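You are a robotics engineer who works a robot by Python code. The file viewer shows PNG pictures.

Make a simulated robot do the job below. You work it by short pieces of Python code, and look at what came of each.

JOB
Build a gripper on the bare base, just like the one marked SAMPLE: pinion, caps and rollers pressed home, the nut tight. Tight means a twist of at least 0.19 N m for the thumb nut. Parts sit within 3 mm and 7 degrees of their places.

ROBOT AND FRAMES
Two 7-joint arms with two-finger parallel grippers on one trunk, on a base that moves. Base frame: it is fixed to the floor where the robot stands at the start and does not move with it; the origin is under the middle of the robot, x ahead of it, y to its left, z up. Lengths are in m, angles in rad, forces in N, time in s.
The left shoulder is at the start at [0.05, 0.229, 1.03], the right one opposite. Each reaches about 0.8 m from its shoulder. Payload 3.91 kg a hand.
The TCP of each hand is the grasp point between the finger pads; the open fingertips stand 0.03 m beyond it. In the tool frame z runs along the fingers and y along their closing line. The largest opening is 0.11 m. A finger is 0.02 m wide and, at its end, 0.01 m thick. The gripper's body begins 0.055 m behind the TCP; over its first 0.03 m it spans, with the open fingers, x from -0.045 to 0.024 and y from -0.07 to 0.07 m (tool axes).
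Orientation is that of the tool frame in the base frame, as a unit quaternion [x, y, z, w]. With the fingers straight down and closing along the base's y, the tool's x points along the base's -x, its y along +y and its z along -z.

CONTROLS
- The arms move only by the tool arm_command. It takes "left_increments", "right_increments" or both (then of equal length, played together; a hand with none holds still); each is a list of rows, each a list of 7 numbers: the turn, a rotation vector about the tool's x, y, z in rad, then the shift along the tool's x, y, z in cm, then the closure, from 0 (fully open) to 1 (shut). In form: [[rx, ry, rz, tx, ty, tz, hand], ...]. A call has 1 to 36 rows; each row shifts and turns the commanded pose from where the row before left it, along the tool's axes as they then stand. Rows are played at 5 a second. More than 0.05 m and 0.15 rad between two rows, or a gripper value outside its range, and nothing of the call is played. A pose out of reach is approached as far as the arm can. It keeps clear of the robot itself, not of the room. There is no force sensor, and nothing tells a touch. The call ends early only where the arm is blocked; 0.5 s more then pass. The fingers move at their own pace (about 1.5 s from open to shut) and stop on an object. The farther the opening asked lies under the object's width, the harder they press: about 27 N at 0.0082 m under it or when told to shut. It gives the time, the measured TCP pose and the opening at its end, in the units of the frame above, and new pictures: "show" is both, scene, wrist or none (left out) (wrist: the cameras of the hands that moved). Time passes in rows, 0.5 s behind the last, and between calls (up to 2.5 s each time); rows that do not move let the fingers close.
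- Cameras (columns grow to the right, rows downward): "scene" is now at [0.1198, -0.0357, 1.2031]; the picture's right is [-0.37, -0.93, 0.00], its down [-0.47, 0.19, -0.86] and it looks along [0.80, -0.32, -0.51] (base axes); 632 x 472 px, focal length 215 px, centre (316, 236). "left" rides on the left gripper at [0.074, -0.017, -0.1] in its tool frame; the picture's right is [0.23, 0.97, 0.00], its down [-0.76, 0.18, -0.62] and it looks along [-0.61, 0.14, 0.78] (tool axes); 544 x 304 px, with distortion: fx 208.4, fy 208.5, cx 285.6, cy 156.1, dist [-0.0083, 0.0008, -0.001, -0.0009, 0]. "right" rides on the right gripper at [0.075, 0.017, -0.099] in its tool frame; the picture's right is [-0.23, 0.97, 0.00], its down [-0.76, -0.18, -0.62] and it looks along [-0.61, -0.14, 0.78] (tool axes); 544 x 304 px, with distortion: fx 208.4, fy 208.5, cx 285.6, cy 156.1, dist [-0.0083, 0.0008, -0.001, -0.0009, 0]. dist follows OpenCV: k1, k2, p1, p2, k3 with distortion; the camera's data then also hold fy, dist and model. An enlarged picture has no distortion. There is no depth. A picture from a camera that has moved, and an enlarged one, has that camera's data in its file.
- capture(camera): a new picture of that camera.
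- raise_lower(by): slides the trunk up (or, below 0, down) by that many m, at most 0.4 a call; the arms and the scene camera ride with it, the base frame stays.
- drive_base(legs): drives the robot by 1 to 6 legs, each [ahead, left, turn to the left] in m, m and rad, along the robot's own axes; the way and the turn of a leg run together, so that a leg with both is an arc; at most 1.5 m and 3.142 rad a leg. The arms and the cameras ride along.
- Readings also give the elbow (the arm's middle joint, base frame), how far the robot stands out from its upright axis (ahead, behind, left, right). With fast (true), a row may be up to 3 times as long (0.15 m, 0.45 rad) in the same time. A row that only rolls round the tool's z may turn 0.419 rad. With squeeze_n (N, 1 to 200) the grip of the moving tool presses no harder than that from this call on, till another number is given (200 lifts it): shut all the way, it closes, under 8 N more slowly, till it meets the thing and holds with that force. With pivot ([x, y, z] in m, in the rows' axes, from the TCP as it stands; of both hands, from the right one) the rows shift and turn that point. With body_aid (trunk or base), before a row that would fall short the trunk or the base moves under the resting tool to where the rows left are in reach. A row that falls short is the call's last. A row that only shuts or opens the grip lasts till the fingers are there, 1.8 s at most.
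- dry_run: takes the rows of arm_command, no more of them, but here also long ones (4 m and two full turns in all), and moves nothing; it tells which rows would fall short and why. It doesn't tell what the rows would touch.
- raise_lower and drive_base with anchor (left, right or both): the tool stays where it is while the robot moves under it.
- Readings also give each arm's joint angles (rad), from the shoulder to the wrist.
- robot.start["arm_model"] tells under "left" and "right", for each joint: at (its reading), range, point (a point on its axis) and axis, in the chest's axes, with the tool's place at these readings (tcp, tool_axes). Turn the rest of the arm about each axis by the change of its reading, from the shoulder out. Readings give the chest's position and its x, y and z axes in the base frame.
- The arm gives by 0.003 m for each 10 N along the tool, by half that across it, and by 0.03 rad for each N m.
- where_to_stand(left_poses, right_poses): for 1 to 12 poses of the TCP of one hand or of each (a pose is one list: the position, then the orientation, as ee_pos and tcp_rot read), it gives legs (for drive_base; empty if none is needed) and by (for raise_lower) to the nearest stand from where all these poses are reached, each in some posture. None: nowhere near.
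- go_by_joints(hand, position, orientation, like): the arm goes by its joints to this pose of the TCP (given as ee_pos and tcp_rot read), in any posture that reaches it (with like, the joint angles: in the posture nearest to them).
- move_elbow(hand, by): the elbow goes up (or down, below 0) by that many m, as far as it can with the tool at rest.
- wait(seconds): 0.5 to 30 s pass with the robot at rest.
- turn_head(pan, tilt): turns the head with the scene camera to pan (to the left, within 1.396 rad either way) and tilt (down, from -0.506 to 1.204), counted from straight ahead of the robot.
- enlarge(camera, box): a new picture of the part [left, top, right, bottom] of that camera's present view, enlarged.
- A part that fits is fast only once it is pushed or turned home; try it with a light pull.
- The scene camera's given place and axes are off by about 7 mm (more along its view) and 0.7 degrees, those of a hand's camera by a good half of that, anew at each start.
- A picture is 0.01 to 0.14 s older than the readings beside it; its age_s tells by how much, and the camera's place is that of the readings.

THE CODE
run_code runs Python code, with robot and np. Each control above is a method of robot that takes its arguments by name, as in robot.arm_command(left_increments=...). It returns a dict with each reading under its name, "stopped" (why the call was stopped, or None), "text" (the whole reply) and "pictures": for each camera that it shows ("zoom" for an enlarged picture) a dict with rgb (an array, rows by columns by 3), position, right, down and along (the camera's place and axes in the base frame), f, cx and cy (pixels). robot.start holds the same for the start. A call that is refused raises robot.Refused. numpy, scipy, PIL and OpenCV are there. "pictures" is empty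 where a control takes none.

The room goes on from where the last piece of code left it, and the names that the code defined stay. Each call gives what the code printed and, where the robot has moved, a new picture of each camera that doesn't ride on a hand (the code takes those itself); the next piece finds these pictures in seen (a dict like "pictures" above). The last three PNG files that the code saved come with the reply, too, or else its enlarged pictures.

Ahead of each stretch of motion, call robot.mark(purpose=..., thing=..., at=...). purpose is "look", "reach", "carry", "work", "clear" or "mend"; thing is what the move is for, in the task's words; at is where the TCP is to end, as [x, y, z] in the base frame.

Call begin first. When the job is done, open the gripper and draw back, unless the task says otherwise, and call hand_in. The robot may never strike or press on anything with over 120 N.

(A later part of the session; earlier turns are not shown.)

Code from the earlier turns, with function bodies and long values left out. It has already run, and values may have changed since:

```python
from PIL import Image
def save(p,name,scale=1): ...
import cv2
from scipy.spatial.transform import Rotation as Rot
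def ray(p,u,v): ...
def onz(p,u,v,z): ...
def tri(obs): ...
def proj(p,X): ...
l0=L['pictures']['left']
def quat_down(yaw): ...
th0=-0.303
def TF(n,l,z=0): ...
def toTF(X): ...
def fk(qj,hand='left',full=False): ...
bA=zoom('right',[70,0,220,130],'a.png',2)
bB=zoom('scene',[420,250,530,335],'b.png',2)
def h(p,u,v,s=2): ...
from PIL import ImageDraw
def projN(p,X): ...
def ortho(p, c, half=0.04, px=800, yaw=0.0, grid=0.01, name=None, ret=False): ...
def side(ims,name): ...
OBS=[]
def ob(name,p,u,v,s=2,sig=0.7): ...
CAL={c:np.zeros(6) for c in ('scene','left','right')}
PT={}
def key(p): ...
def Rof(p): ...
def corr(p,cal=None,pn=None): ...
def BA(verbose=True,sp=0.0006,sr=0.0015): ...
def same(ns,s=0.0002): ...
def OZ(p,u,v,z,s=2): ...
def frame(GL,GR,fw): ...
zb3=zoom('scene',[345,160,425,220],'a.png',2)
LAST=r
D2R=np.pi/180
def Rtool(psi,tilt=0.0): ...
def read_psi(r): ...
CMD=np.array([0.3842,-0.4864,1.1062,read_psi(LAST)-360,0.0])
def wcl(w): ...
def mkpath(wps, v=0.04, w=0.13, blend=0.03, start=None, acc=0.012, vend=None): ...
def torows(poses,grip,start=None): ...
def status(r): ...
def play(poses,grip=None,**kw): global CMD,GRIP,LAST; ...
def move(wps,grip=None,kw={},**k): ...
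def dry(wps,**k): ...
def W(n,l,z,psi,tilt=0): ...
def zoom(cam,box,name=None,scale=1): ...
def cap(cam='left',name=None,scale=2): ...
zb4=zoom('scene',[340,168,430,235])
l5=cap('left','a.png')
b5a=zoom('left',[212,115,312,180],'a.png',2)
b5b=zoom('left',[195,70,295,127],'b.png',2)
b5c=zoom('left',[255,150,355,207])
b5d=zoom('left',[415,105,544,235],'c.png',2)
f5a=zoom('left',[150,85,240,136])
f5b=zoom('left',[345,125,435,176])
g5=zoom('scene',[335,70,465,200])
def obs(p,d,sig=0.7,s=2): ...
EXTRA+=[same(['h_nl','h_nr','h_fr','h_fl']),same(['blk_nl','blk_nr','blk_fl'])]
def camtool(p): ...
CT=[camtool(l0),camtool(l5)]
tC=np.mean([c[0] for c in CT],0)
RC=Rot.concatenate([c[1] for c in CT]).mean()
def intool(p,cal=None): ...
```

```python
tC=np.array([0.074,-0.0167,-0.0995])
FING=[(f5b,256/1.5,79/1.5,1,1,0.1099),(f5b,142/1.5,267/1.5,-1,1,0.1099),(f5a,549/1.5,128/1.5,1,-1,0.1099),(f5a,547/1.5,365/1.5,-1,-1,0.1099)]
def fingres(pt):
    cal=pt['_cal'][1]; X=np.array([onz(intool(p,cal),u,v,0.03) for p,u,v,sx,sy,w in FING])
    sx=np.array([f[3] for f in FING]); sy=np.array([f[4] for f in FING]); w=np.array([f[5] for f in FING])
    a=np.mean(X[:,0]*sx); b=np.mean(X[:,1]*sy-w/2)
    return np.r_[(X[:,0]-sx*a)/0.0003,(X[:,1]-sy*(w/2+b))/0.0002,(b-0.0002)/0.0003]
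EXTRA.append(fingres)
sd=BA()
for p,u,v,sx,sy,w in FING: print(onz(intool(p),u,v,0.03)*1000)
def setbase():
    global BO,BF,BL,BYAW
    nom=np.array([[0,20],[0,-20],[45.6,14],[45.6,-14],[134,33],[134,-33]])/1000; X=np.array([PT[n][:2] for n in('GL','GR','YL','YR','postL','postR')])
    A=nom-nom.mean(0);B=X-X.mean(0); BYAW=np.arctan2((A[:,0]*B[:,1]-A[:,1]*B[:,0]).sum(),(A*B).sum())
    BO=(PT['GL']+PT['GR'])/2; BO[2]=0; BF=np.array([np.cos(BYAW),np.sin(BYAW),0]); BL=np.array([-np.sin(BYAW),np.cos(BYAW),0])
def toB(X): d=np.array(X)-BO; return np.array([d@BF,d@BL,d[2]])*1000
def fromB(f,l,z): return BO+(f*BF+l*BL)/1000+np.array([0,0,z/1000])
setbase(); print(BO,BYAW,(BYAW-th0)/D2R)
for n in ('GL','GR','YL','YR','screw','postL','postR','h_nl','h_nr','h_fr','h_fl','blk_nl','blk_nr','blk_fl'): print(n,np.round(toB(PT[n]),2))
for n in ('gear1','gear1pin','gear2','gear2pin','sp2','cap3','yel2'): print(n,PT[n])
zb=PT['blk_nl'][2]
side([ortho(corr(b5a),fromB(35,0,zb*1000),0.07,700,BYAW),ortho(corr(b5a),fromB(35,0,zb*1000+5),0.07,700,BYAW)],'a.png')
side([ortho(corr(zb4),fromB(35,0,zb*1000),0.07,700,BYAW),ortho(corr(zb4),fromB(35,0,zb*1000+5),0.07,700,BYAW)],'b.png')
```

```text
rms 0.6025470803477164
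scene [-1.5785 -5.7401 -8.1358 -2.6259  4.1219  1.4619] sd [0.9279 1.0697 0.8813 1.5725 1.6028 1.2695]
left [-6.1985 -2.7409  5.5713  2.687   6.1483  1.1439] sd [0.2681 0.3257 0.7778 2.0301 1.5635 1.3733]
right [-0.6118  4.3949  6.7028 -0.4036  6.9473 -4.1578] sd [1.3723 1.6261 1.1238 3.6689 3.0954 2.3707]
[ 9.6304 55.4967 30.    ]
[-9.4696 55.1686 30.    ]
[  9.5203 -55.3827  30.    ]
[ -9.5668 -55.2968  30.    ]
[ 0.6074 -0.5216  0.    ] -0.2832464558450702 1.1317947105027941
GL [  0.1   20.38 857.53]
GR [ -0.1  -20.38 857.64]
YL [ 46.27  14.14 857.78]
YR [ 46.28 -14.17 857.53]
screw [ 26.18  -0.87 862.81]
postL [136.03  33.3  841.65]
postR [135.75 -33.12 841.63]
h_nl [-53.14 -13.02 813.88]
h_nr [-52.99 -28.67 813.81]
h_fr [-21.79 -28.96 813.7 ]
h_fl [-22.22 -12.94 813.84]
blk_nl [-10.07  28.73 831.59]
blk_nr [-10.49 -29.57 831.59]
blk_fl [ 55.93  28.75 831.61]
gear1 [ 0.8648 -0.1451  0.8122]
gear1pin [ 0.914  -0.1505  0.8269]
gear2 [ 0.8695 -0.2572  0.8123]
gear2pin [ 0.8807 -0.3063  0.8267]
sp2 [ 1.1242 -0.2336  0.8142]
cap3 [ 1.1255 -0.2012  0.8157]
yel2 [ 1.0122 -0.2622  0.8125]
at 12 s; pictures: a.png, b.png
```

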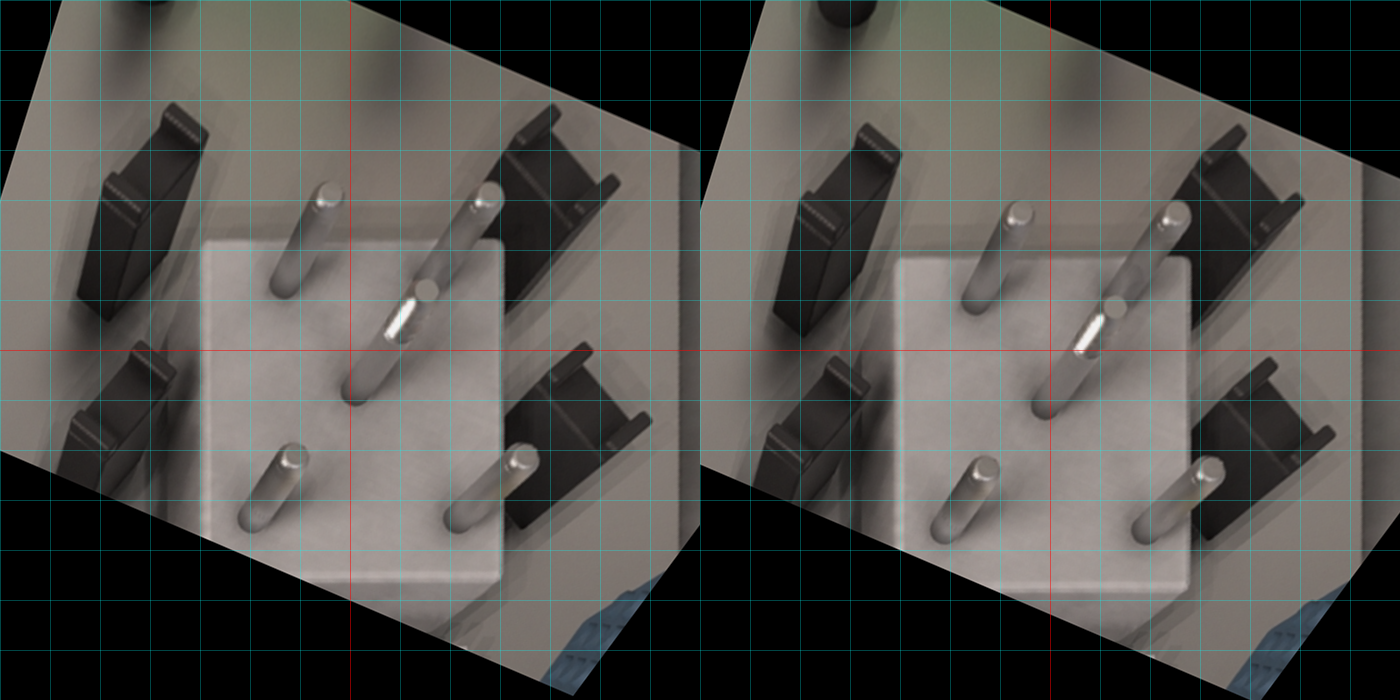

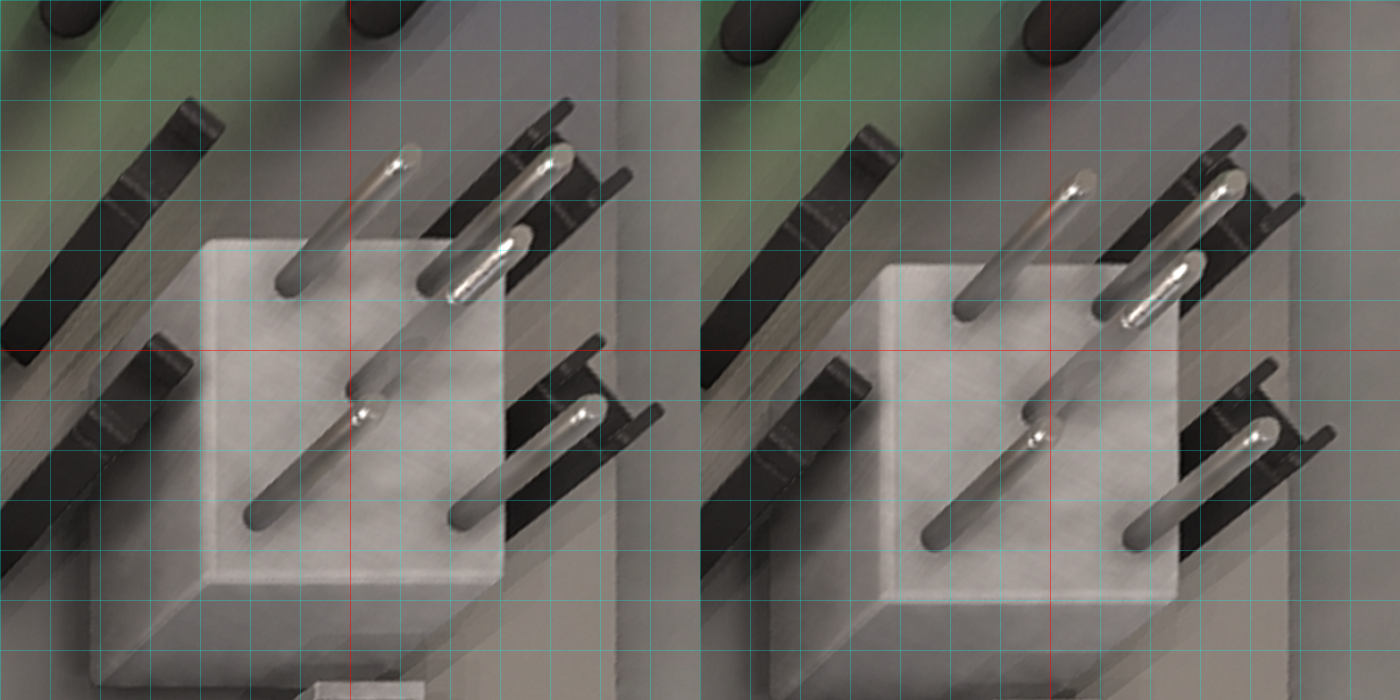

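```python
g=PT['gear1']; ang=lambda d:(np.arctan2(d[1],d[0])-th0)/D2R
a1=ang(PT['gear1pin']-g); print(a1)
psi=a1-148.5
wps=[np.r_[g[:2]+TF(-0.02,-0.05)[:2],0.945,psi-8,0],np.r_[g[:2],0.866,psi,0]]
dry(wps)
robot.mark(purpose='reach',thing='gear link',at=[float(g[0]),float(g[1]),0.8355])
move(wps,grip=wcl(0.056))
l6=cap('left','a.png')
```

```text
11.093140952206088
15 rows: every row is in reach
t 15.1 stopped None | pos [0.8646, -0.1442, 0.8659] err mm [-0.2  0.9 -0.1] rot deg [0.06 0.25 0.06] w 0.056 
  q [1.534, 2.377, -1.47, 2.278, -1.497, 1.611, -1.279] elbowTF [0.722 0.382 1.041] chest [0.3517, -0.0352, 1.0311]
at 15 s; pictures: scene, a.png
```

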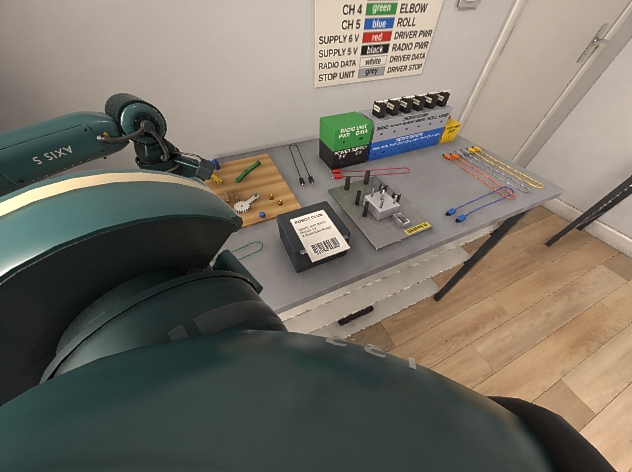

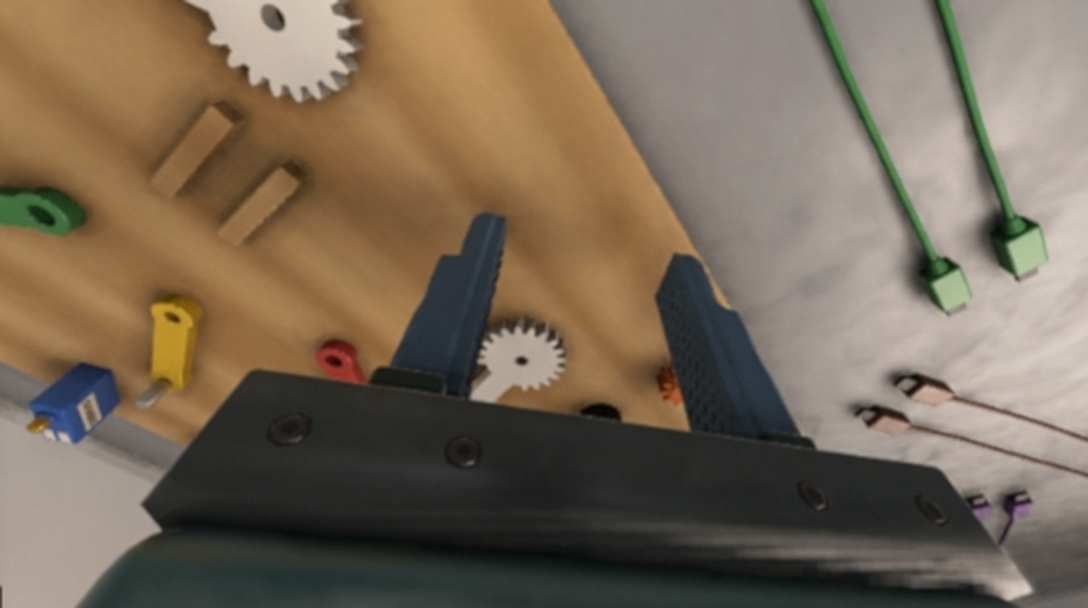

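```python
def overlay(p,pts,name=None,scale=2,useCorr=True):
    pc=corr(p) if useCorr else p
    im=Image.fromarray(p['rgb']).resize((p['rgb'].shape[1]*scale,p['rgb'].shape[0]*scale),Image.LANCZOS); d=ImageDraw.Draw(im)
    for n,X in pts.items():
        if (np.array(X)-pc['position'])@pc['along']<=0.01: continue
        u,v=(projN(pc,X)+0.5)*scale-0.5
        d.line([(u-6,v),(u+6,v)],fill=(255,0,255)); d.line([(u,v-6),(u,v+6)],fill=(255,0,255)); d.text((u+7,v-12),n,fill=(0,255,0))
    if name: im.save(name)
    return im
print({k:v for k,v in l6.items() if k not in('rgb','rd')})
overlay(l6,PT,'a.png')
l6b=cap('left'); overlay(l6b,PT,'b.png'); print(l6b['age_s'])
print(LAST['text'])
```

```text
{'position': array([ 0.8059, -0.1914,  0.9648]), 'right': array([-0.6218,  0.7832,  0.0016]), 'down': array([0.615 , 0.4871, 0.6201]), 'along': array([ 0.4849,  0.3866, -0.7845]), 'f': 208.4, 'cx': 285.6, 'cy': 156.1, 'fy': 208.5, 'dist': array([-0.0083,  0.0008, -0.001 , -0.0009,  0.    ]), 'model': 'radial', 'age_s': 0.029, 'cam': 'left', 'cmd': array([   0.8648,   -0.1451,    0.866 , -137.4069,    0.    ])}
0.029
clock: 15.1
left_ee_pos: [0.8646, -0.1442, 0.8659]
left_tcp_rot: [-0.219, 0.976, 0.001, -0.002]
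left_gripper_width: 0.056
left_joint angles: [1.534, 2.377, -1.47, 2.278, -1.497, 1.611, -1.279]
left_elbow: [0.8032, 0.149, 1.0406]
right_ee_pos: [0.0659, -0.421, 1.0813]
right_tcp_rot: [0.688, 0.725, 0.0, 0.001]
right_gripper_width: 0.11
right_joint angles: [-0.234, 2.274, 0.625, 1.813, -0.833, 1.658, -2.557]
right_elbow: [-0.0987, -0.1733, 1.2323]
left joints allow a turn about the tool's z of: [1.745, -4.189]
trunk travel left (down, up): [-0.25, 0.253]
robot x, y, heading: [0.3506, -0.0339, -1.516]
stands out: [0.418, 0.295, 0.554, 0.533]
chest position: [0.3517, -0.0352, 1.0311]
chest axes: [[0.0529, -0.9986, 0.0], [0.9986, 0.0529, 0.0], [0.0, 0.0, 1.0]]
head pan, tilt: [0.799, 0.85]
at 15 s; pictures: a.png, b.png
```

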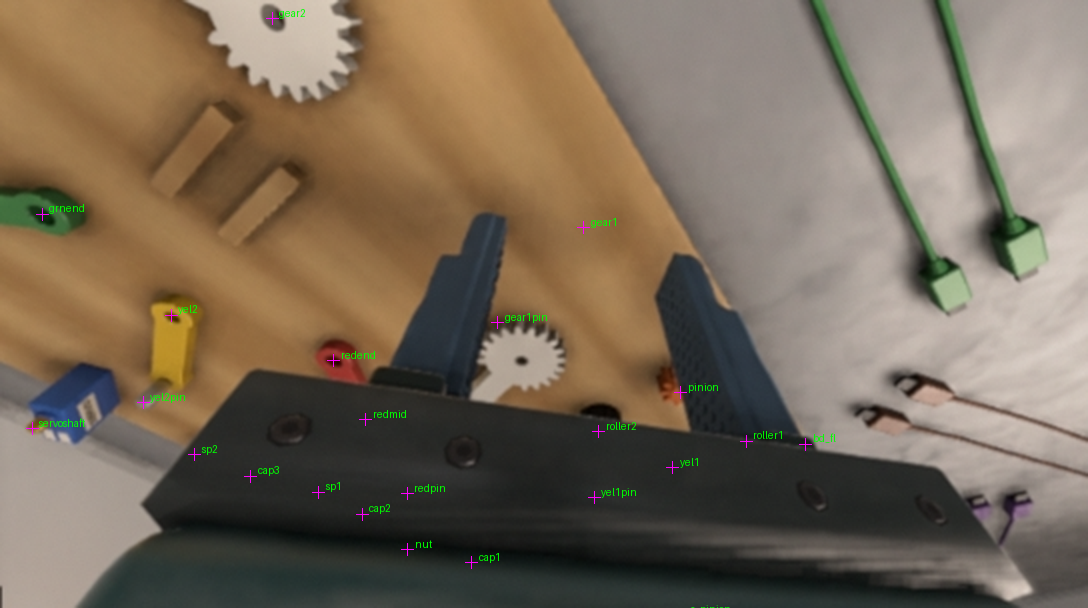

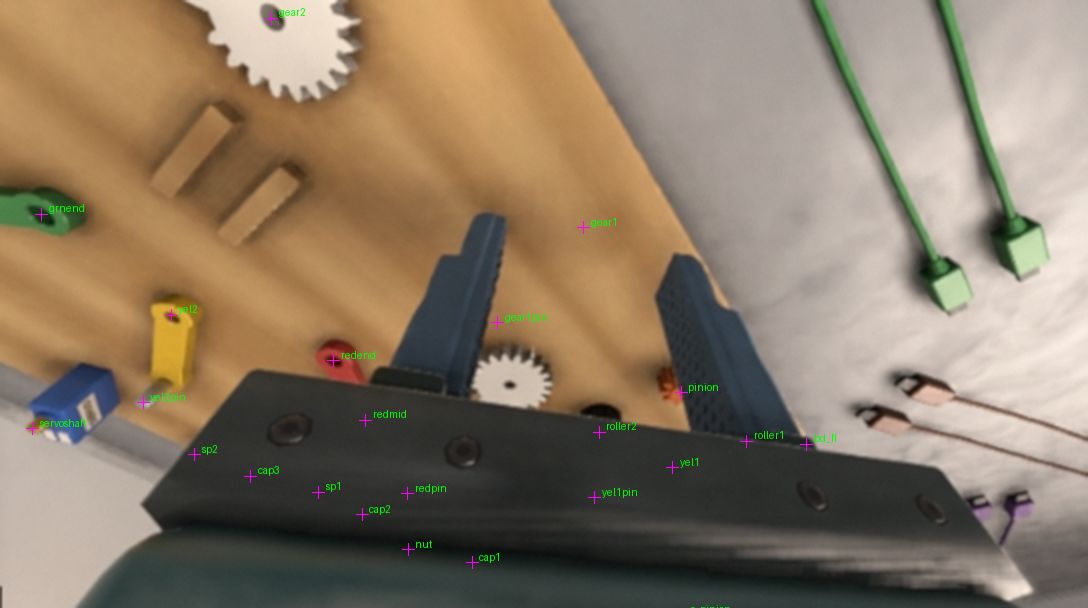

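```python
l6c=cap('left'); overlay(l6c,{},'a.png')
g6=zoom('left',[205,155,305,212],'b.png',2)
s6=zoom('scene',[150,120,300,230],'c.png',2)
print(OZ(l6,521,361,0.8123),OZ(l6b,510,385,0.8123))
```

```text
[ 0.9391 -0.1235  0.8123] [ 0.957  -0.1183  0.8123]
at 15 s; pictures: a.png, b.png, c.png
```

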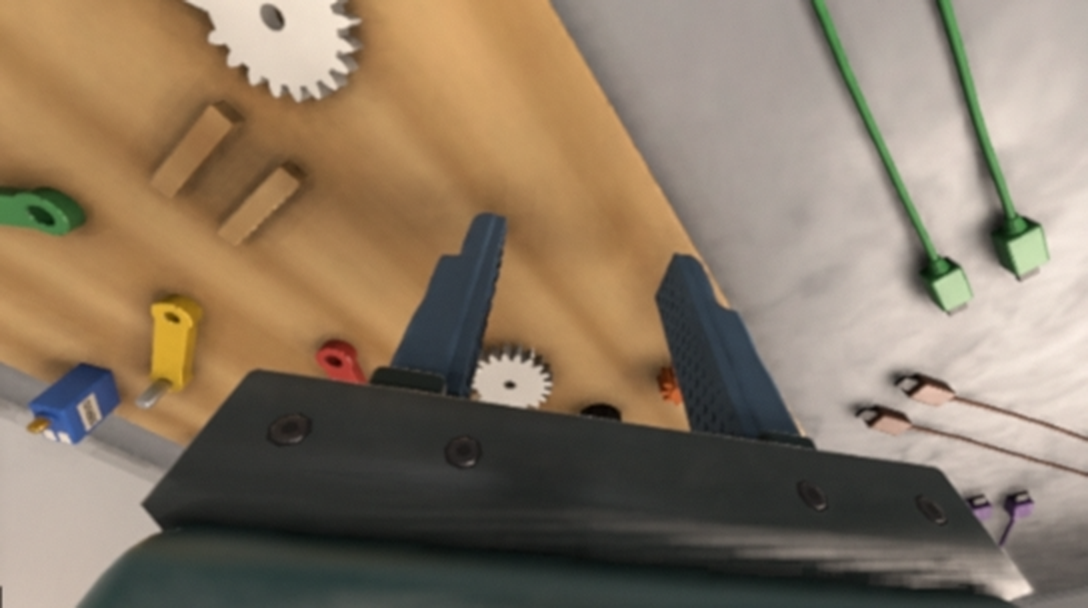

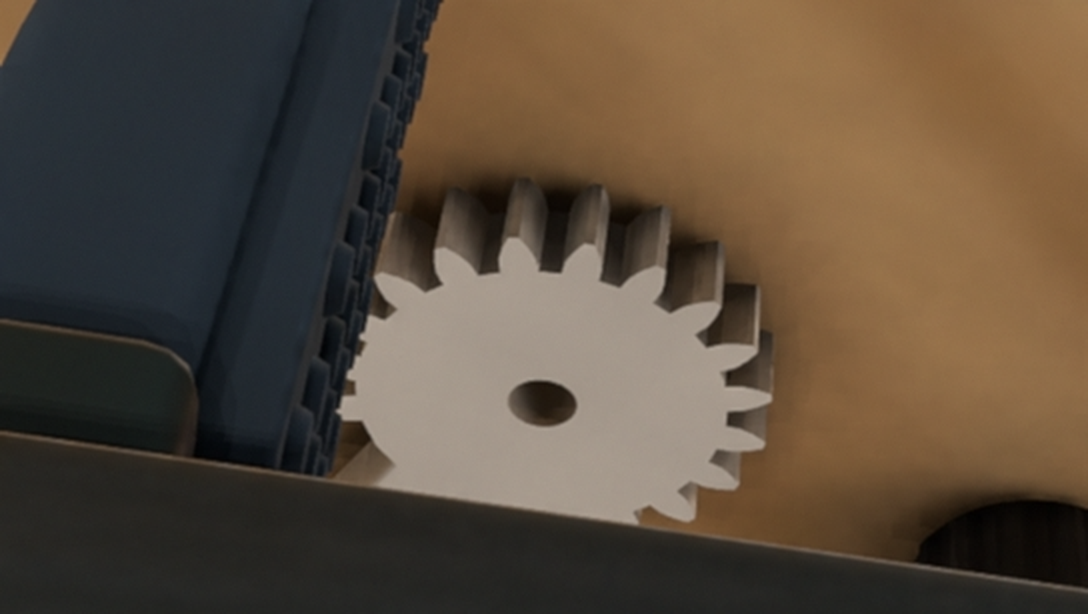

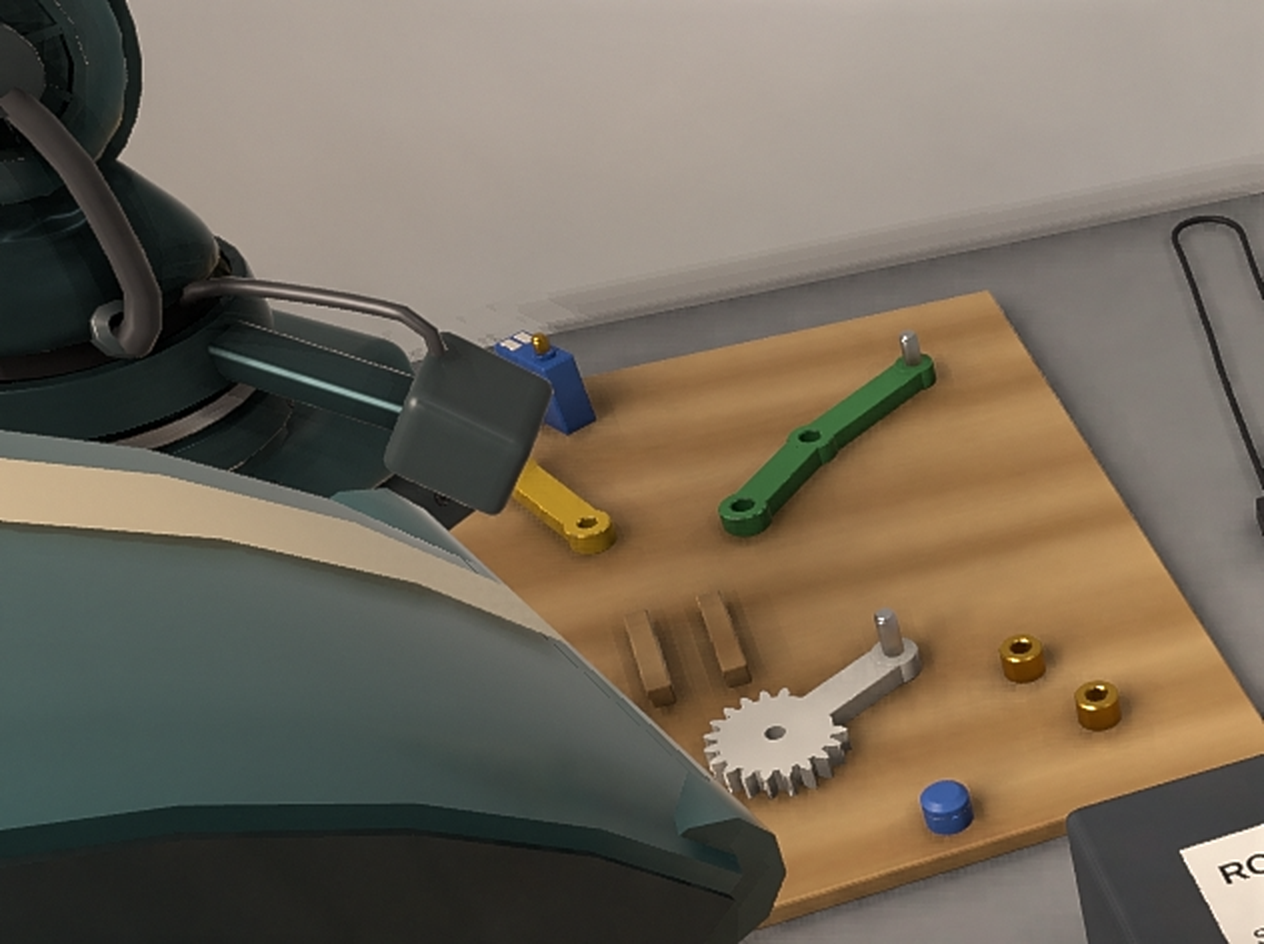

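```python
k6a=zoom('left',[85,0,185,57]); k6b=zoom('left',[0,85,100,142]); k6c=zoom('left',[10,140,190,230]); f6=zoom('left',[235,100,355,168])
c=OZ(g6,543,403,0.8123); print(c,toTF(c))
side([ortho(corr(g6),c,0.03,700,a1*D2R+th0),overlay(f6,{})],'a.png')
side([overlay(k6a,PT,scale=1),overlay(k6b,PT,scale=1)],'b.png'); overlay(k6c,PT,'c.png')
```

```text
[ 0.9571 -0.118   0.8123] [0.9487 0.1729 0.8123]
at 15 s; pictures: a.png, b.png, c.png
```

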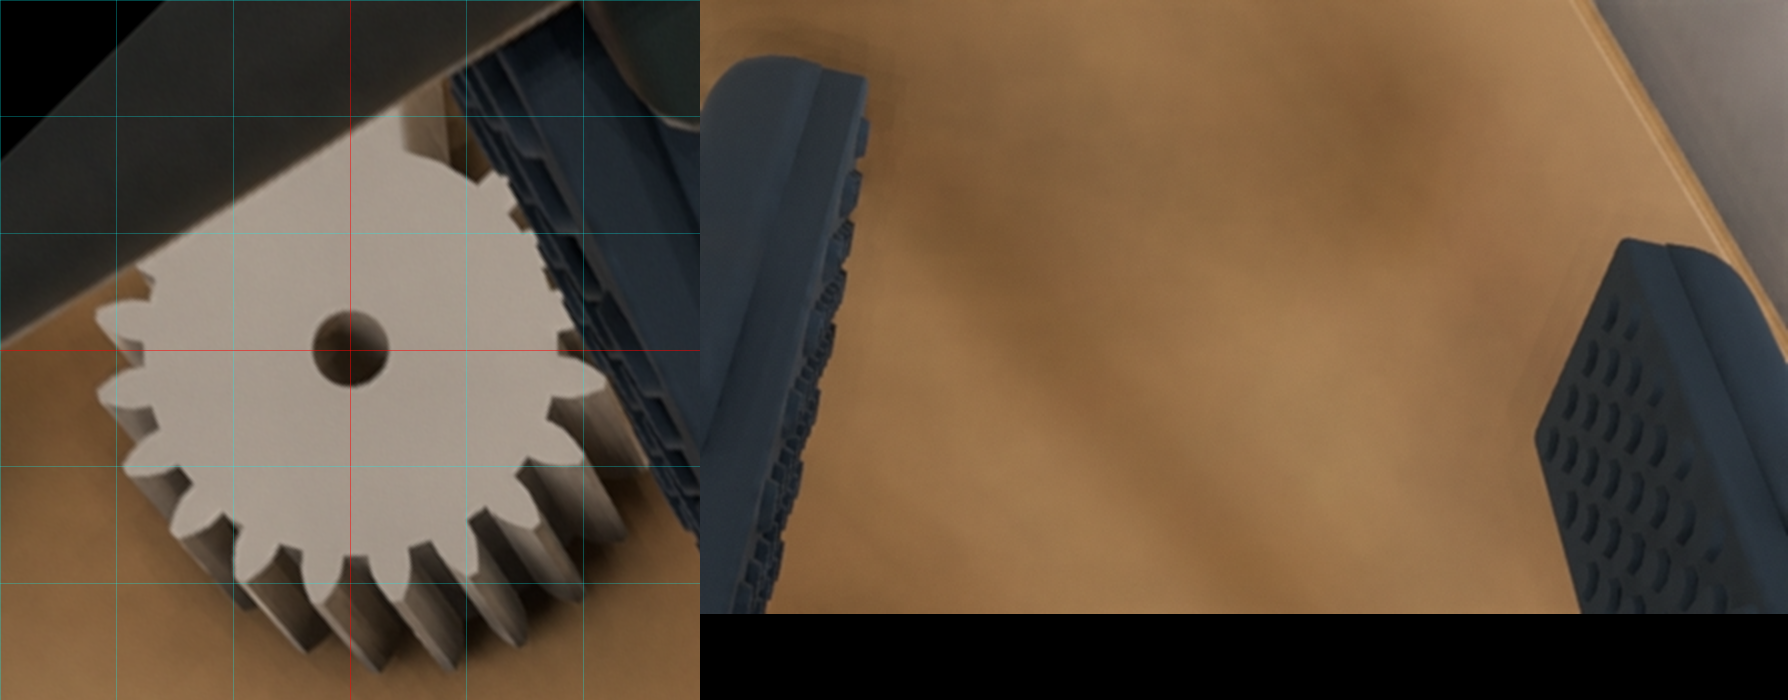

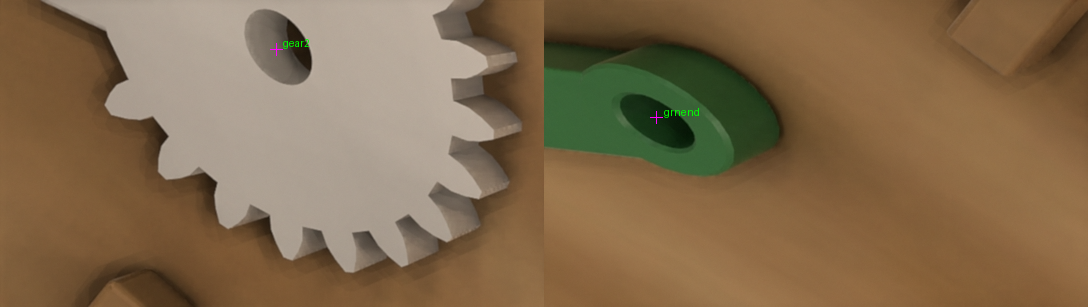

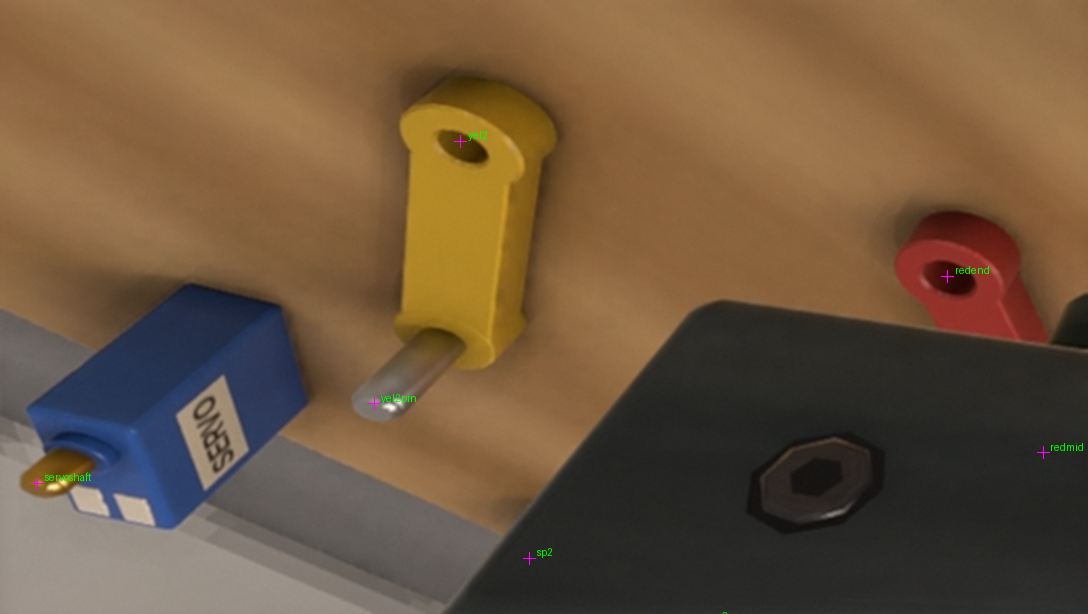

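```python
obs(k6a,dict(gear2=(278.5,47)),s=1); obs(k6b,dict(grnend=(657.5-544,119)),1.0,s=1); obs(k6c,dict(yel2=(462,146),redend=(949,277),yel2pin=(373,406)),1.0)
FING+=[(f6,(867-700)/2,77/2,1,-1,0.056),(f6,(1623-700)/2,236/2,1,1,0.056),(f6,(1533-700)/2,438/2,-1,1,0.056)]
sd=BA()
for p,u,v,sx,sy,w in FING: print(onz(intool(p),u,v,0.03)*1000)
g=OZ(g6,543,403,PT['gear2'][2]); a1=17.1; psi=a1-148.5; print(g)
robot.mark(purpose='reach',thing='gear link',at=[float(g[0]),float(g[1]),0.8355])
move([np.r_[g[:2],0.858,psi,0]],v=0.03)
l7=cap('left','a.png'); g7=zoom('left',[235,85,355,153],'b.png',2)
```

```text
rms 0.5986287042923667
scene [-1.4252 -5.9085 -8.3279 -2.5574  3.9931  1.4465] sd [0.9005 1.0345 0.832  1.4764 1.5408 1.2416]
left [-6.1773 -2.6778  5.1117  3.0865  6.2914  1.2936] sd [0.2258 0.2821 0.657  1.801  1.3962 1.2979]
right [-0.5796  4.3107  6.2102 -0.3639  7.1857 -4.1672] sd [1.3607 1.6044 1.0389 3.6232 3.0453 2.3444]
[ 9.7278 55.7166 30.    ]
[-9.4255 55.3817 30.    ]
[  9.6266 -55.5013  30.    ]
[ -9.512  -55.4134  30.    ]
[  9.472  -28.7028  30.    ]
[ 9.6038 28.5254 30.    ]
[-9.7765 28.5216 30.    ]
[ 0.9563 -0.1186  0.8131]
t 16.7 stopped None | pos [0.9571, -0.118, 0.8566] err mm [ 0.8  0.6 -1.4] rot deg [-0.36  0.02  0.08] w 0.056 
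  q [1.517, 2.351, -1.503, 1.944, -1.52, 1.58, -1.482] elbowTF [0.728 0.378 1.043] chest [0.3527, -0.0352, 1.0286]
at 17 s; pictures: scene, a.png, b.png
```

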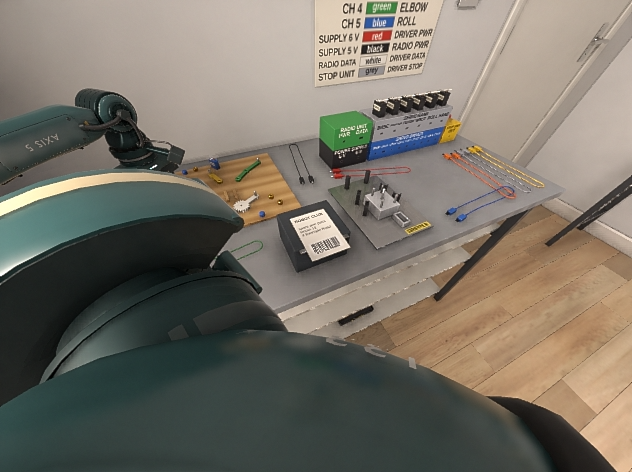

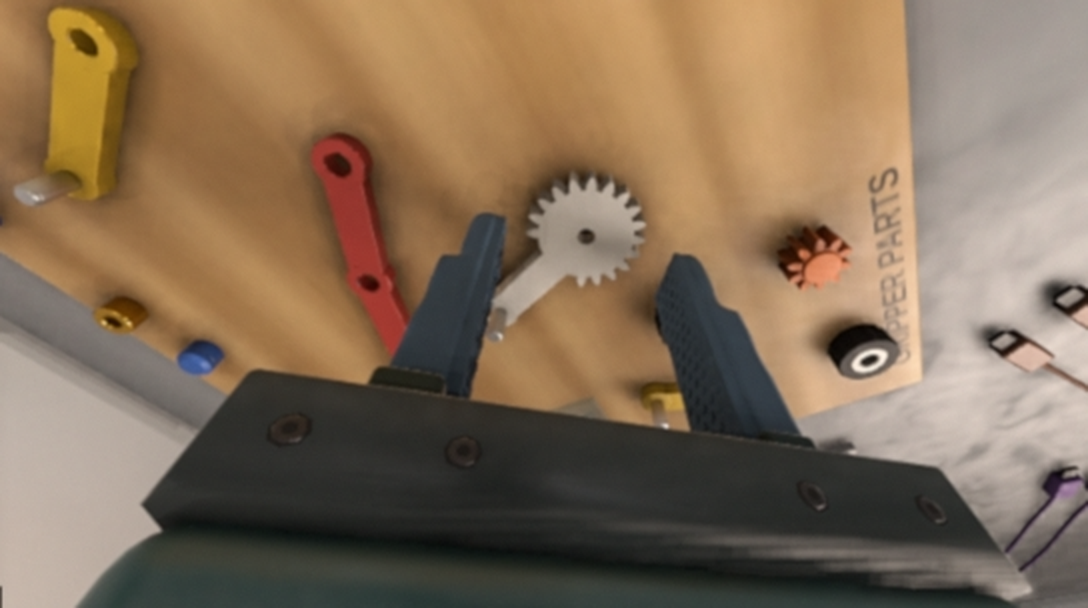

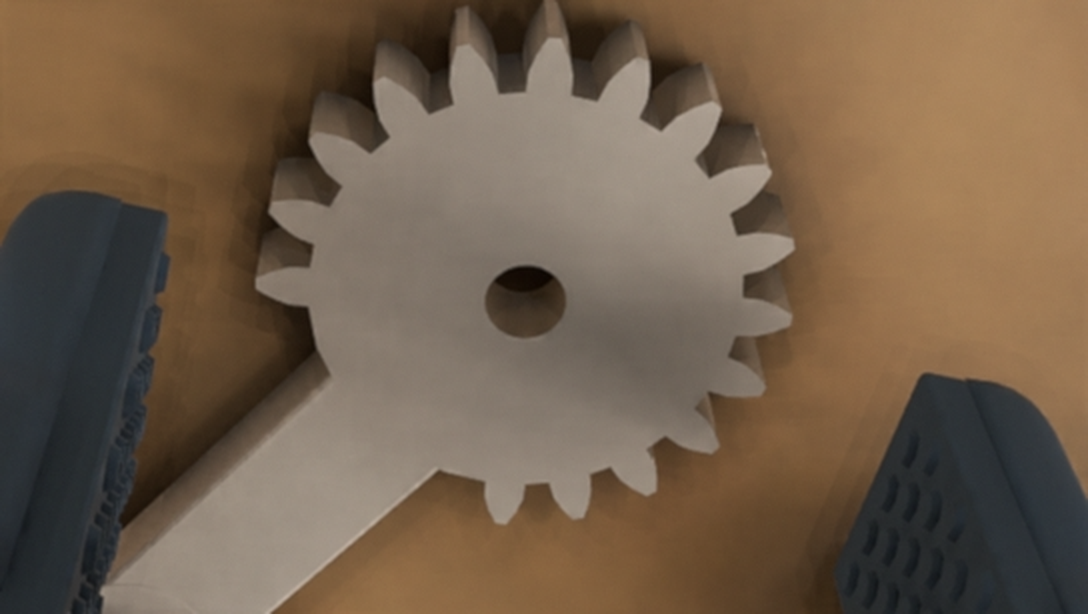

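```python
from scipy.ndimage import map_coordinates, gaussian_filter
from scipy.optimize import minimize
def samp(p,X,img):
    uv=projN(p,X); sh=uv.shape[:-1]; uv=uv.reshape(-1,2)
    return np.stack([map_coordinates(img[...,c],[uv[:,1],uv[:,0]],order=1,mode='nearest') for c in range(3)],-1).reshape(*sh,3)
def fitcirc(p,X0,r,dr=0.0004,search=0.0015,arc=(0,360),blur=0.8):
    # p: picture with pose in the frame of X0; circle in plane z=const; returns centre, radius, score
    img=gaussian_filter(p['rgb'].astype(float),(blur,blur,0)); X0=np.array(X0,float)
    a=np.linspace(arc[0],arc[1],72,endpoint=False)*D2R; e=np.stack([np.cos(a),np.sin(a),0*a],1)
    hh=max(0.00008,0.8*np.linalg.norm(X0-p['position'])/p['f'])
    def sc(V):
        V=np.atleast_2d(V); C=X0+np.c_[V[:,:2],0*V[:,0]]; rr=V[:,2]
        A=samp(p,C[:,None]+(rr+hh)[:,None,None]*e,img); B=samp(p,C[:,None]+(rr-hh)[:,None,None]*e,img)
        return np.sqrt(np.linalg.norm(A-B,axis=-1)).mean(-1)
    gx=np.arange(-search,search+1e-9,0.00012); gr=np.arange(r-dr,r+dr+1e-9,0.00012) if dr>0 else np.array([r])
    V=np.array(np.meshgrid(gx,gx,gr)).reshape(3,-1).T; s=np.concatenate([sc(V[i:i+3000]) for i in range(0,len(V),3000)]); v=V[s.argmax()]
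    if dr>0: o=minimize(lambda x:-sc(x/1000)[0],v*1000,method='Nelder-Mead',options=dict(xatol=0.003,initial_simplex=v*1000+np.r_[np.zeros((1,3)),np.eye(3)*0.08])); v=o.x/1000
    else: o=minimize(lambda x:-sc(np.r_[x/1000,r])[0],v[:2]*1000,method='Nelder-Mead',options=dict(xatol=0.003,initial_simplex=v[:2]*1000+np.r_[np.zeros((1,2)),np.eye(2)*0.08])); v=np.r_[o.x/1000,r]
    return X0+np.r_[v[:2],0],v[2],-o.fun
def zat(X,size=100,cam='left',frame='w',name=None,scale=2):
    # enlarge round a world (or tool) point
    base=cap(cam); pc=corr(base) if frame=='w' else intool(base)
    u,v=projN(pc,X); Wd,Ht=(544,304) if cam!='scene' else (632,472); w=size; hh=size*Ht/Wd
    x0=np.clip(u-w/2,0,Wd-w); y0=np.clip(v-hh/2,0,Ht-hh)
    return zoom(cam,[x0,y0,x0+w,y0+hh],name,scale)
def obc(name,p,r,X0=None,sig=0.5,**k):
    pc=corr(p); X,rr,s=fitcirc(pc,PT[name] if X0 is None else X0,r,**k); u,v=projN(pc,X); OBS.append((name,p,u,v,sig))
    print(name,'r %.2f'%(rr*1000),'score %.1f'%s,'d',np.round((X-(PT[name] if X0 is None else X0))*1000,2)); return X,rr
def truetool(p):
    pc=corr(p); it=intool(p); Rt=Rot.from_matrix(Rof(pc)@Rof(it).T); return pc['position']-Rt.apply(it['position']),Rt
def toolerr(p):
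    P,Rt=truetool(p); c=p['cmd']; return P-c[:3],(Rt*Rtool(*c[3:]).inv()).as_rotvec()
g=OZ(g7,526,301,PT['gear2'][2]); PT['gear1b']=g
obc('gear1b',g7,0.0033); obc('gear1b',g6,0.0033)
ims=[]
for n,r_ in (('roller1',0.003),('redend',0.0036),('redmid',0.0036),('yel2',0.0033),('sp2',0.0033),('pinion',0.0072),('cap3',0.0055)):
    p=zat(PT[n]); X,rr=obc(n,p,r_,dr=0.0007,search=0.002); im=ortho(corr(p),X,0.012,240,0,grid=0); ImageDraw.Draw(im).ellipse([120-rr*1e4,120-rr*1e4,120+rr*1e4,120+rr*1e4],outline=(0,255,0)); ims.append(im)
side(ims,'a.png')
```

```text
gear1b r 3.29 score 7.5 d [ 0.11 -0.01  0.  ]
gear1b r 3.22 score 8.8 d [ 0.32 -0.97  0.  ]
roller1 r 4.23 score 9.4 d [-0.5   3.95  0.  ]
redend r 4.10 score 5.3 d [0.06 0.55 0.  ]
redmid r 4.09 score 5.8 d [0.95 0.56 0.  ]
yel2 r 3.28 score 8.2 d [0.61 0.32 0.  ]
sp2 r 3.29 score 7.0 d [1.34 0.37 0.  ]
pinion r 7.48 score 4.3 d [-0.69  1.78  0.  ]
cap3 r 7.14 score 5.2 d [1.29 0.74 0.  ]
at 17 s; pictures: a.png
```

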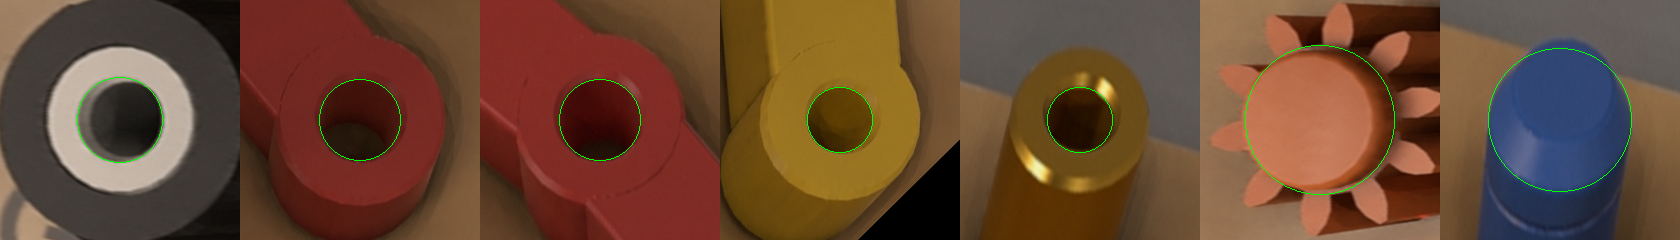

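```python
def shiftobs(i,dx_px,dy_px,res=1e-4,sig=1.0):
    n,p,u,v,s=OBS[i]; pc=corr(p); X=onz(pc,u,v,PT[n][2])+np.array([-dy_px*res,-dx_px*res,0]); OBS[i]=(n,p,*projN(pc,X),sig)
shiftobs(-1,2,-30); shiftobs(-2,-14,1,sig=1.5)
for i in range(-7,0): OBS[i]=OBS[i][:4]+(max(OBS[i][4],1.2),)
EXTRA.append(same(['gear1b','gear2'],0.00015))
sd=BA()
for p in (l5,g6,g7): e=toolerr(p); print(np.round(e[0]*1000,2),np.round(e[1]/D2R,2))
print(PT['gear1b'],sd['gear1b'])
P,Rt=truetool(g7); print(Rt.inv().apply(PT['gear1b']-P)*1000)
def gearang(p,C,N=20,r=0.0205):
    img=gaussian_filter(p['rgb'].astype(float),(0.7,0.7,0)); a=np.arange(0,360,0.25)*D2R
    s=samp(p,C+r*np.stack([np.cos(a),np.sin(a),0*a],1),img); return a,s
side([ortho(corr(g7),PT['gear1b'],0.03,900,a1*D2R+th0)],'a.png')
```

```text
rms 0.6175114640960421
scene [-1.5072 -6.5867 -8.4572 -2.8484  3.9628  1.5282] sd [0.8893 0.964  0.8201 1.3934 1.487  1.2238]
left [-6.1438 -2.5159  4.9403  4.0571  6.187   0.8127] sd [0.2123 0.2657 0.656  1.6758 1.3079 1.2304]
right [-0.4845  4.5885  5.7417 -0.2335  7.5515 -3.9993] sd [1.3615 1.6089 1.0179 3.6225 3.0397 2.3314]
[ 0.83 -0.32 -1.52] [ 0.23  0.01 -0.18]
[ 0.6   0.75 -1.31] [0.04 0.28 0.07]
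[ 0.98  1.08 -1.67] [-0.25  0.17  0.04]
[ 0.9554 -0.1189  0.814 ] [0.0006 0.0005 0.0008]
[ 2.1452 -0.1708 42.3773]
at 17 s; pictures: a.png
```

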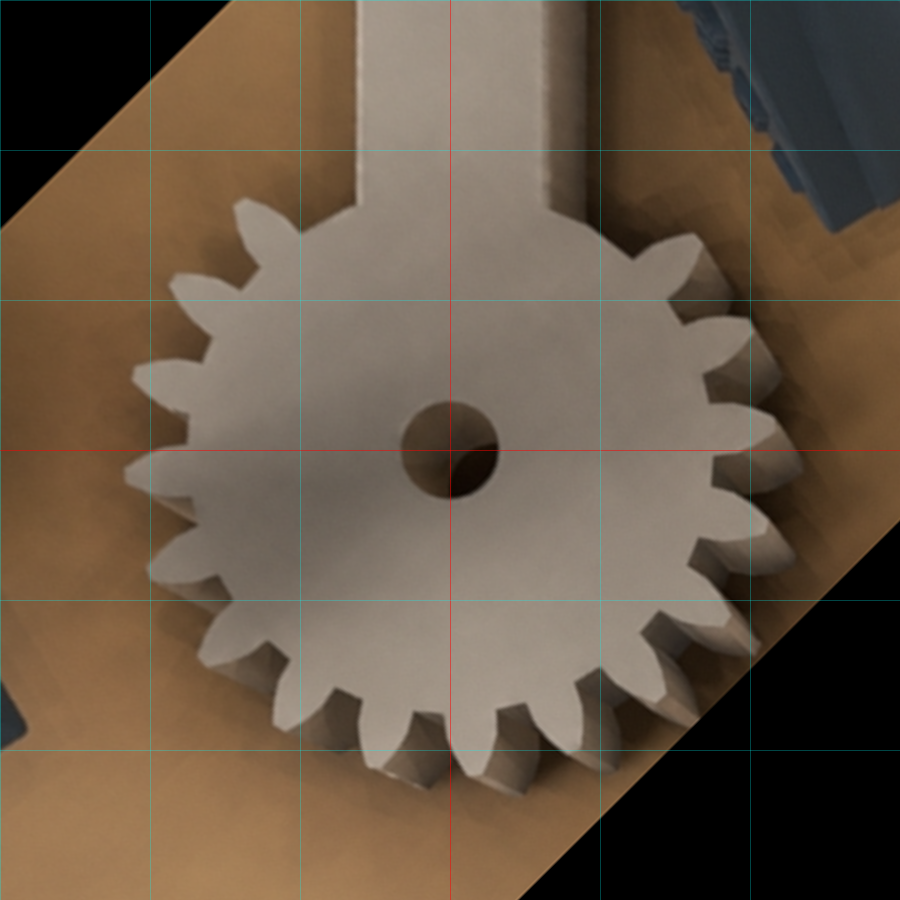

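```python
def rel(dx=0,dy=0,dz=0,dpsi=0,base=None):  # mm along tool x,y (level), dz up in the world
    b=(CMD if base is None else base).copy(); b[:3]+=Rtool(b[3],0).apply([dx/1000,dy/1000,0])+np.array([0,0,dz/1000]); b[3]+=dpsi; return b
def grip(c,**kw): return play([CMD.copy()],c,**kw)
move([rel(2.1,-0.2,-19.1)],v=0.01,acc=0.005)
grip(1.0,squeeze_n=15)
g8=zoom('left',[235,90,355,158],'a.png',2)
def tortho(p,z,c=(0,0),half=0.03,px=900,grid=0.01):
    # tool-frame view from above: tool +x (camera side) up, tool +y right
    it=intool(p); g=(np.arange(px)+0.5-px/2)*(2*half/px)
    X=np.stack(np.broadcast_arrays(c[0]/1000-g[:,None],c[1]/1000+g[None,:],z/1000),-1)
    uv=projN(it,X).astype(np.float32); im=Image.fromarray(cv2.remap(p['rgb'],uv[...,0],uv[...,1],cv2.INTER_CUBIC))
    if grid:
        d=ImageDraw.Draw(im,'RGBA'); n=int(half/grid+1e-6)
        for i in range(-n,n+1):
            t=px/2+i*grid*px/(2*half); col=(255,0,0,130) if i==0 else (0,255,255,70)
            d.line([(t,0),(t,px)],fill=col); d.line([(0,t),(px,t)],fill=col)
    return im
tortho(g8,23.3).save('b.png')
print(fitcirc(intool(g8),[0,0,0.0233],0.0033))
```

```text
t 17.8 stopped None | pos [0.9552, -0.1195, 0.8381] err mm [ 0.6  0.3 -0.8] rot deg [-0.25  0.05  0.08] w 0.056 
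  q [1.532, 2.353, -1.566, 1.957, -1.552, 1.536, -1.471] elbowTF [0.729 0.378 1.036] chest [0.3527, -0.0352, 1.0281]
t 18.8 stopped None | pos [0.9552, -0.1195, 0.8382] err mm [ 0.6  0.3 -0.7] rot deg [-0.25  0.05  0.2 ] w 0.0422 
  q [1.532, 2.351, -1.566, 1.957, -1.552, 1.538, -1.471] elbowTF [0.729 0.378 1.036] chest [0.3522, -0.0352, 1.0295]
(array([-0.0003,  0.    ,  0.0233]), np.float64(0.003245477134459757), np.float64(6.483024189146136))
at 19 s; pictures: scene, a.png, b.png
```

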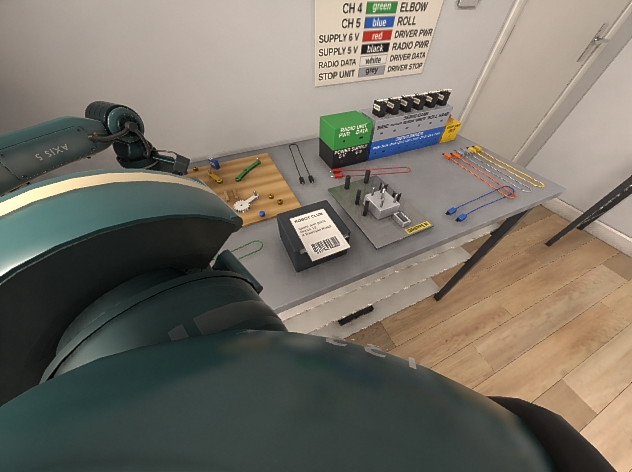

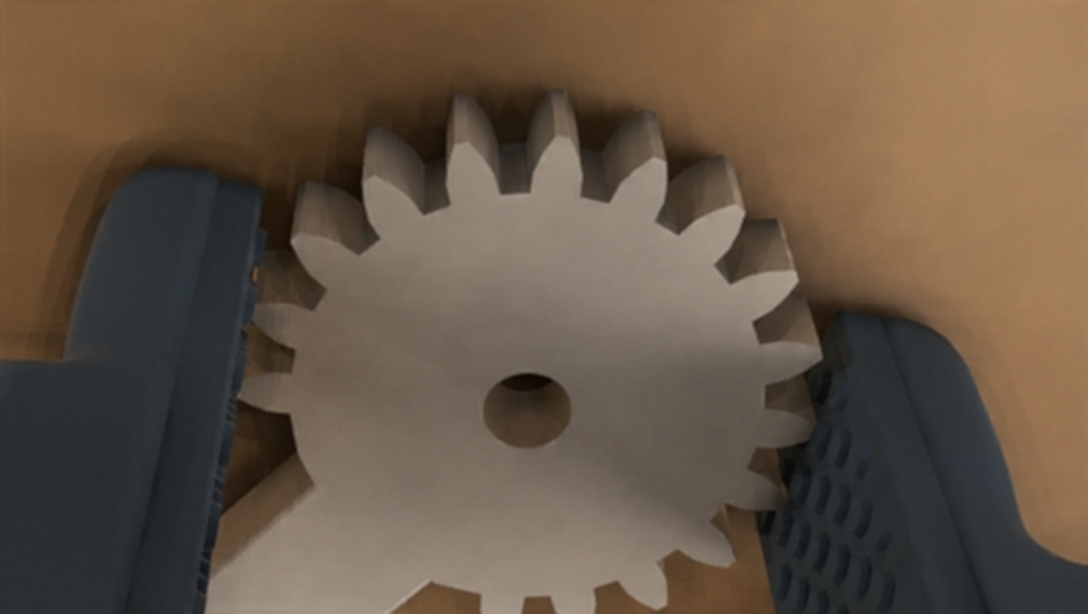

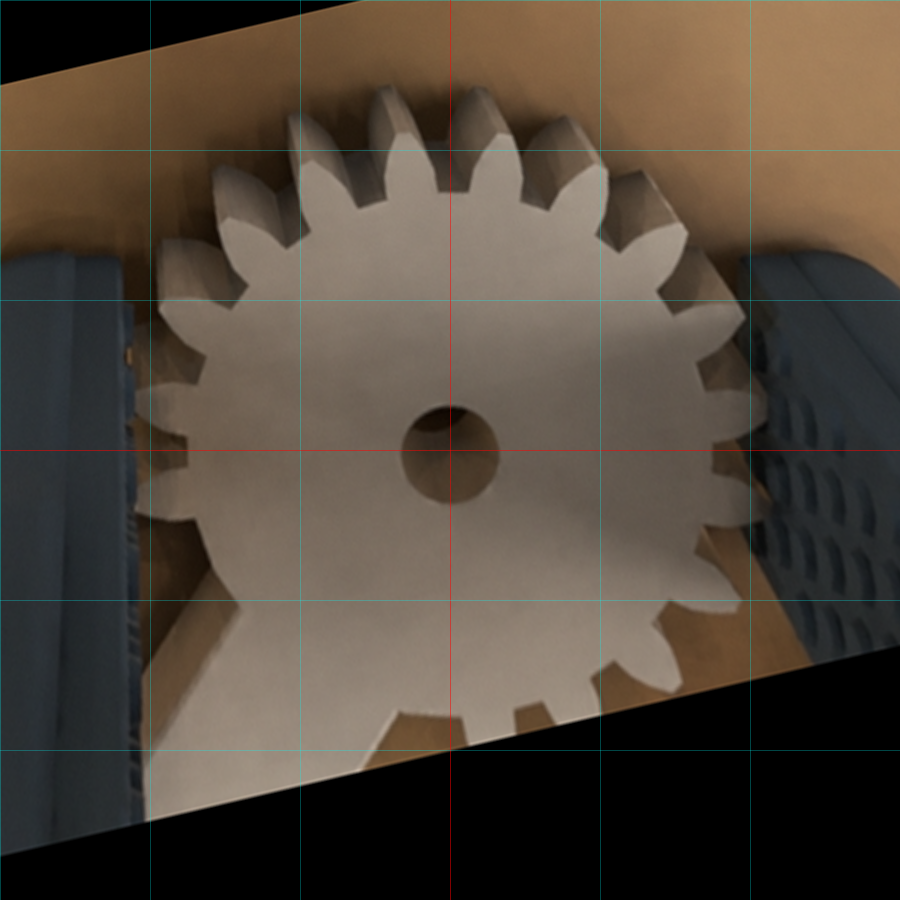

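```python
setbase(); BY=(BYAW-th0)/D2R; print(BY,PT['GL'],PT['screw'],PT['postL'])
OFF=np.array([0.0008,0.0,-0.0015])
psi=BY+50-148.5
tg=np.r_[PT['GL']+np.array([0,0,0.0313+0.011])-OFF,psi,0]
up=rel(dz=105); pre=tg.copy(); pre[2]=0.945
wps=[up,pre,tg]; dry(wps,blend=0.04)
robot.mark(purpose='carry',thing='gear link',at=[float(tg[0]),float(tg[1]),0.865])
move(wps,blend=0.04)
l9=cap('left','a.png'); g9=zoom('left',[225,75,365,154],'b.png',2)
s9=zoom('scene',[340,165,430,232],'c.png',2)
```

```text
1.1463273867748134 [ 0.6128 -0.5011  0.8591] [ 0.6319 -0.5287  0.8643] [ 0.7466 -0.5266  0.8432]
19 rows: every row is in reach
t 23.0 stopped None | pos [0.6131, -0.501, 0.9015] err mm [ 1.1  0.1 -1.4] rot deg [ 0.23  0.28 -0.29] w 0.0419 
  q [1.593, 0.84, -1.407, 1.691, -1.529, 1.749, 0.368] elbowTF [ 0.861 -0.028  1.036] chest [0.3523, -0.0352, 1.0298]
at 23 s; pictures: scene, a.png, b.png, c.png
```

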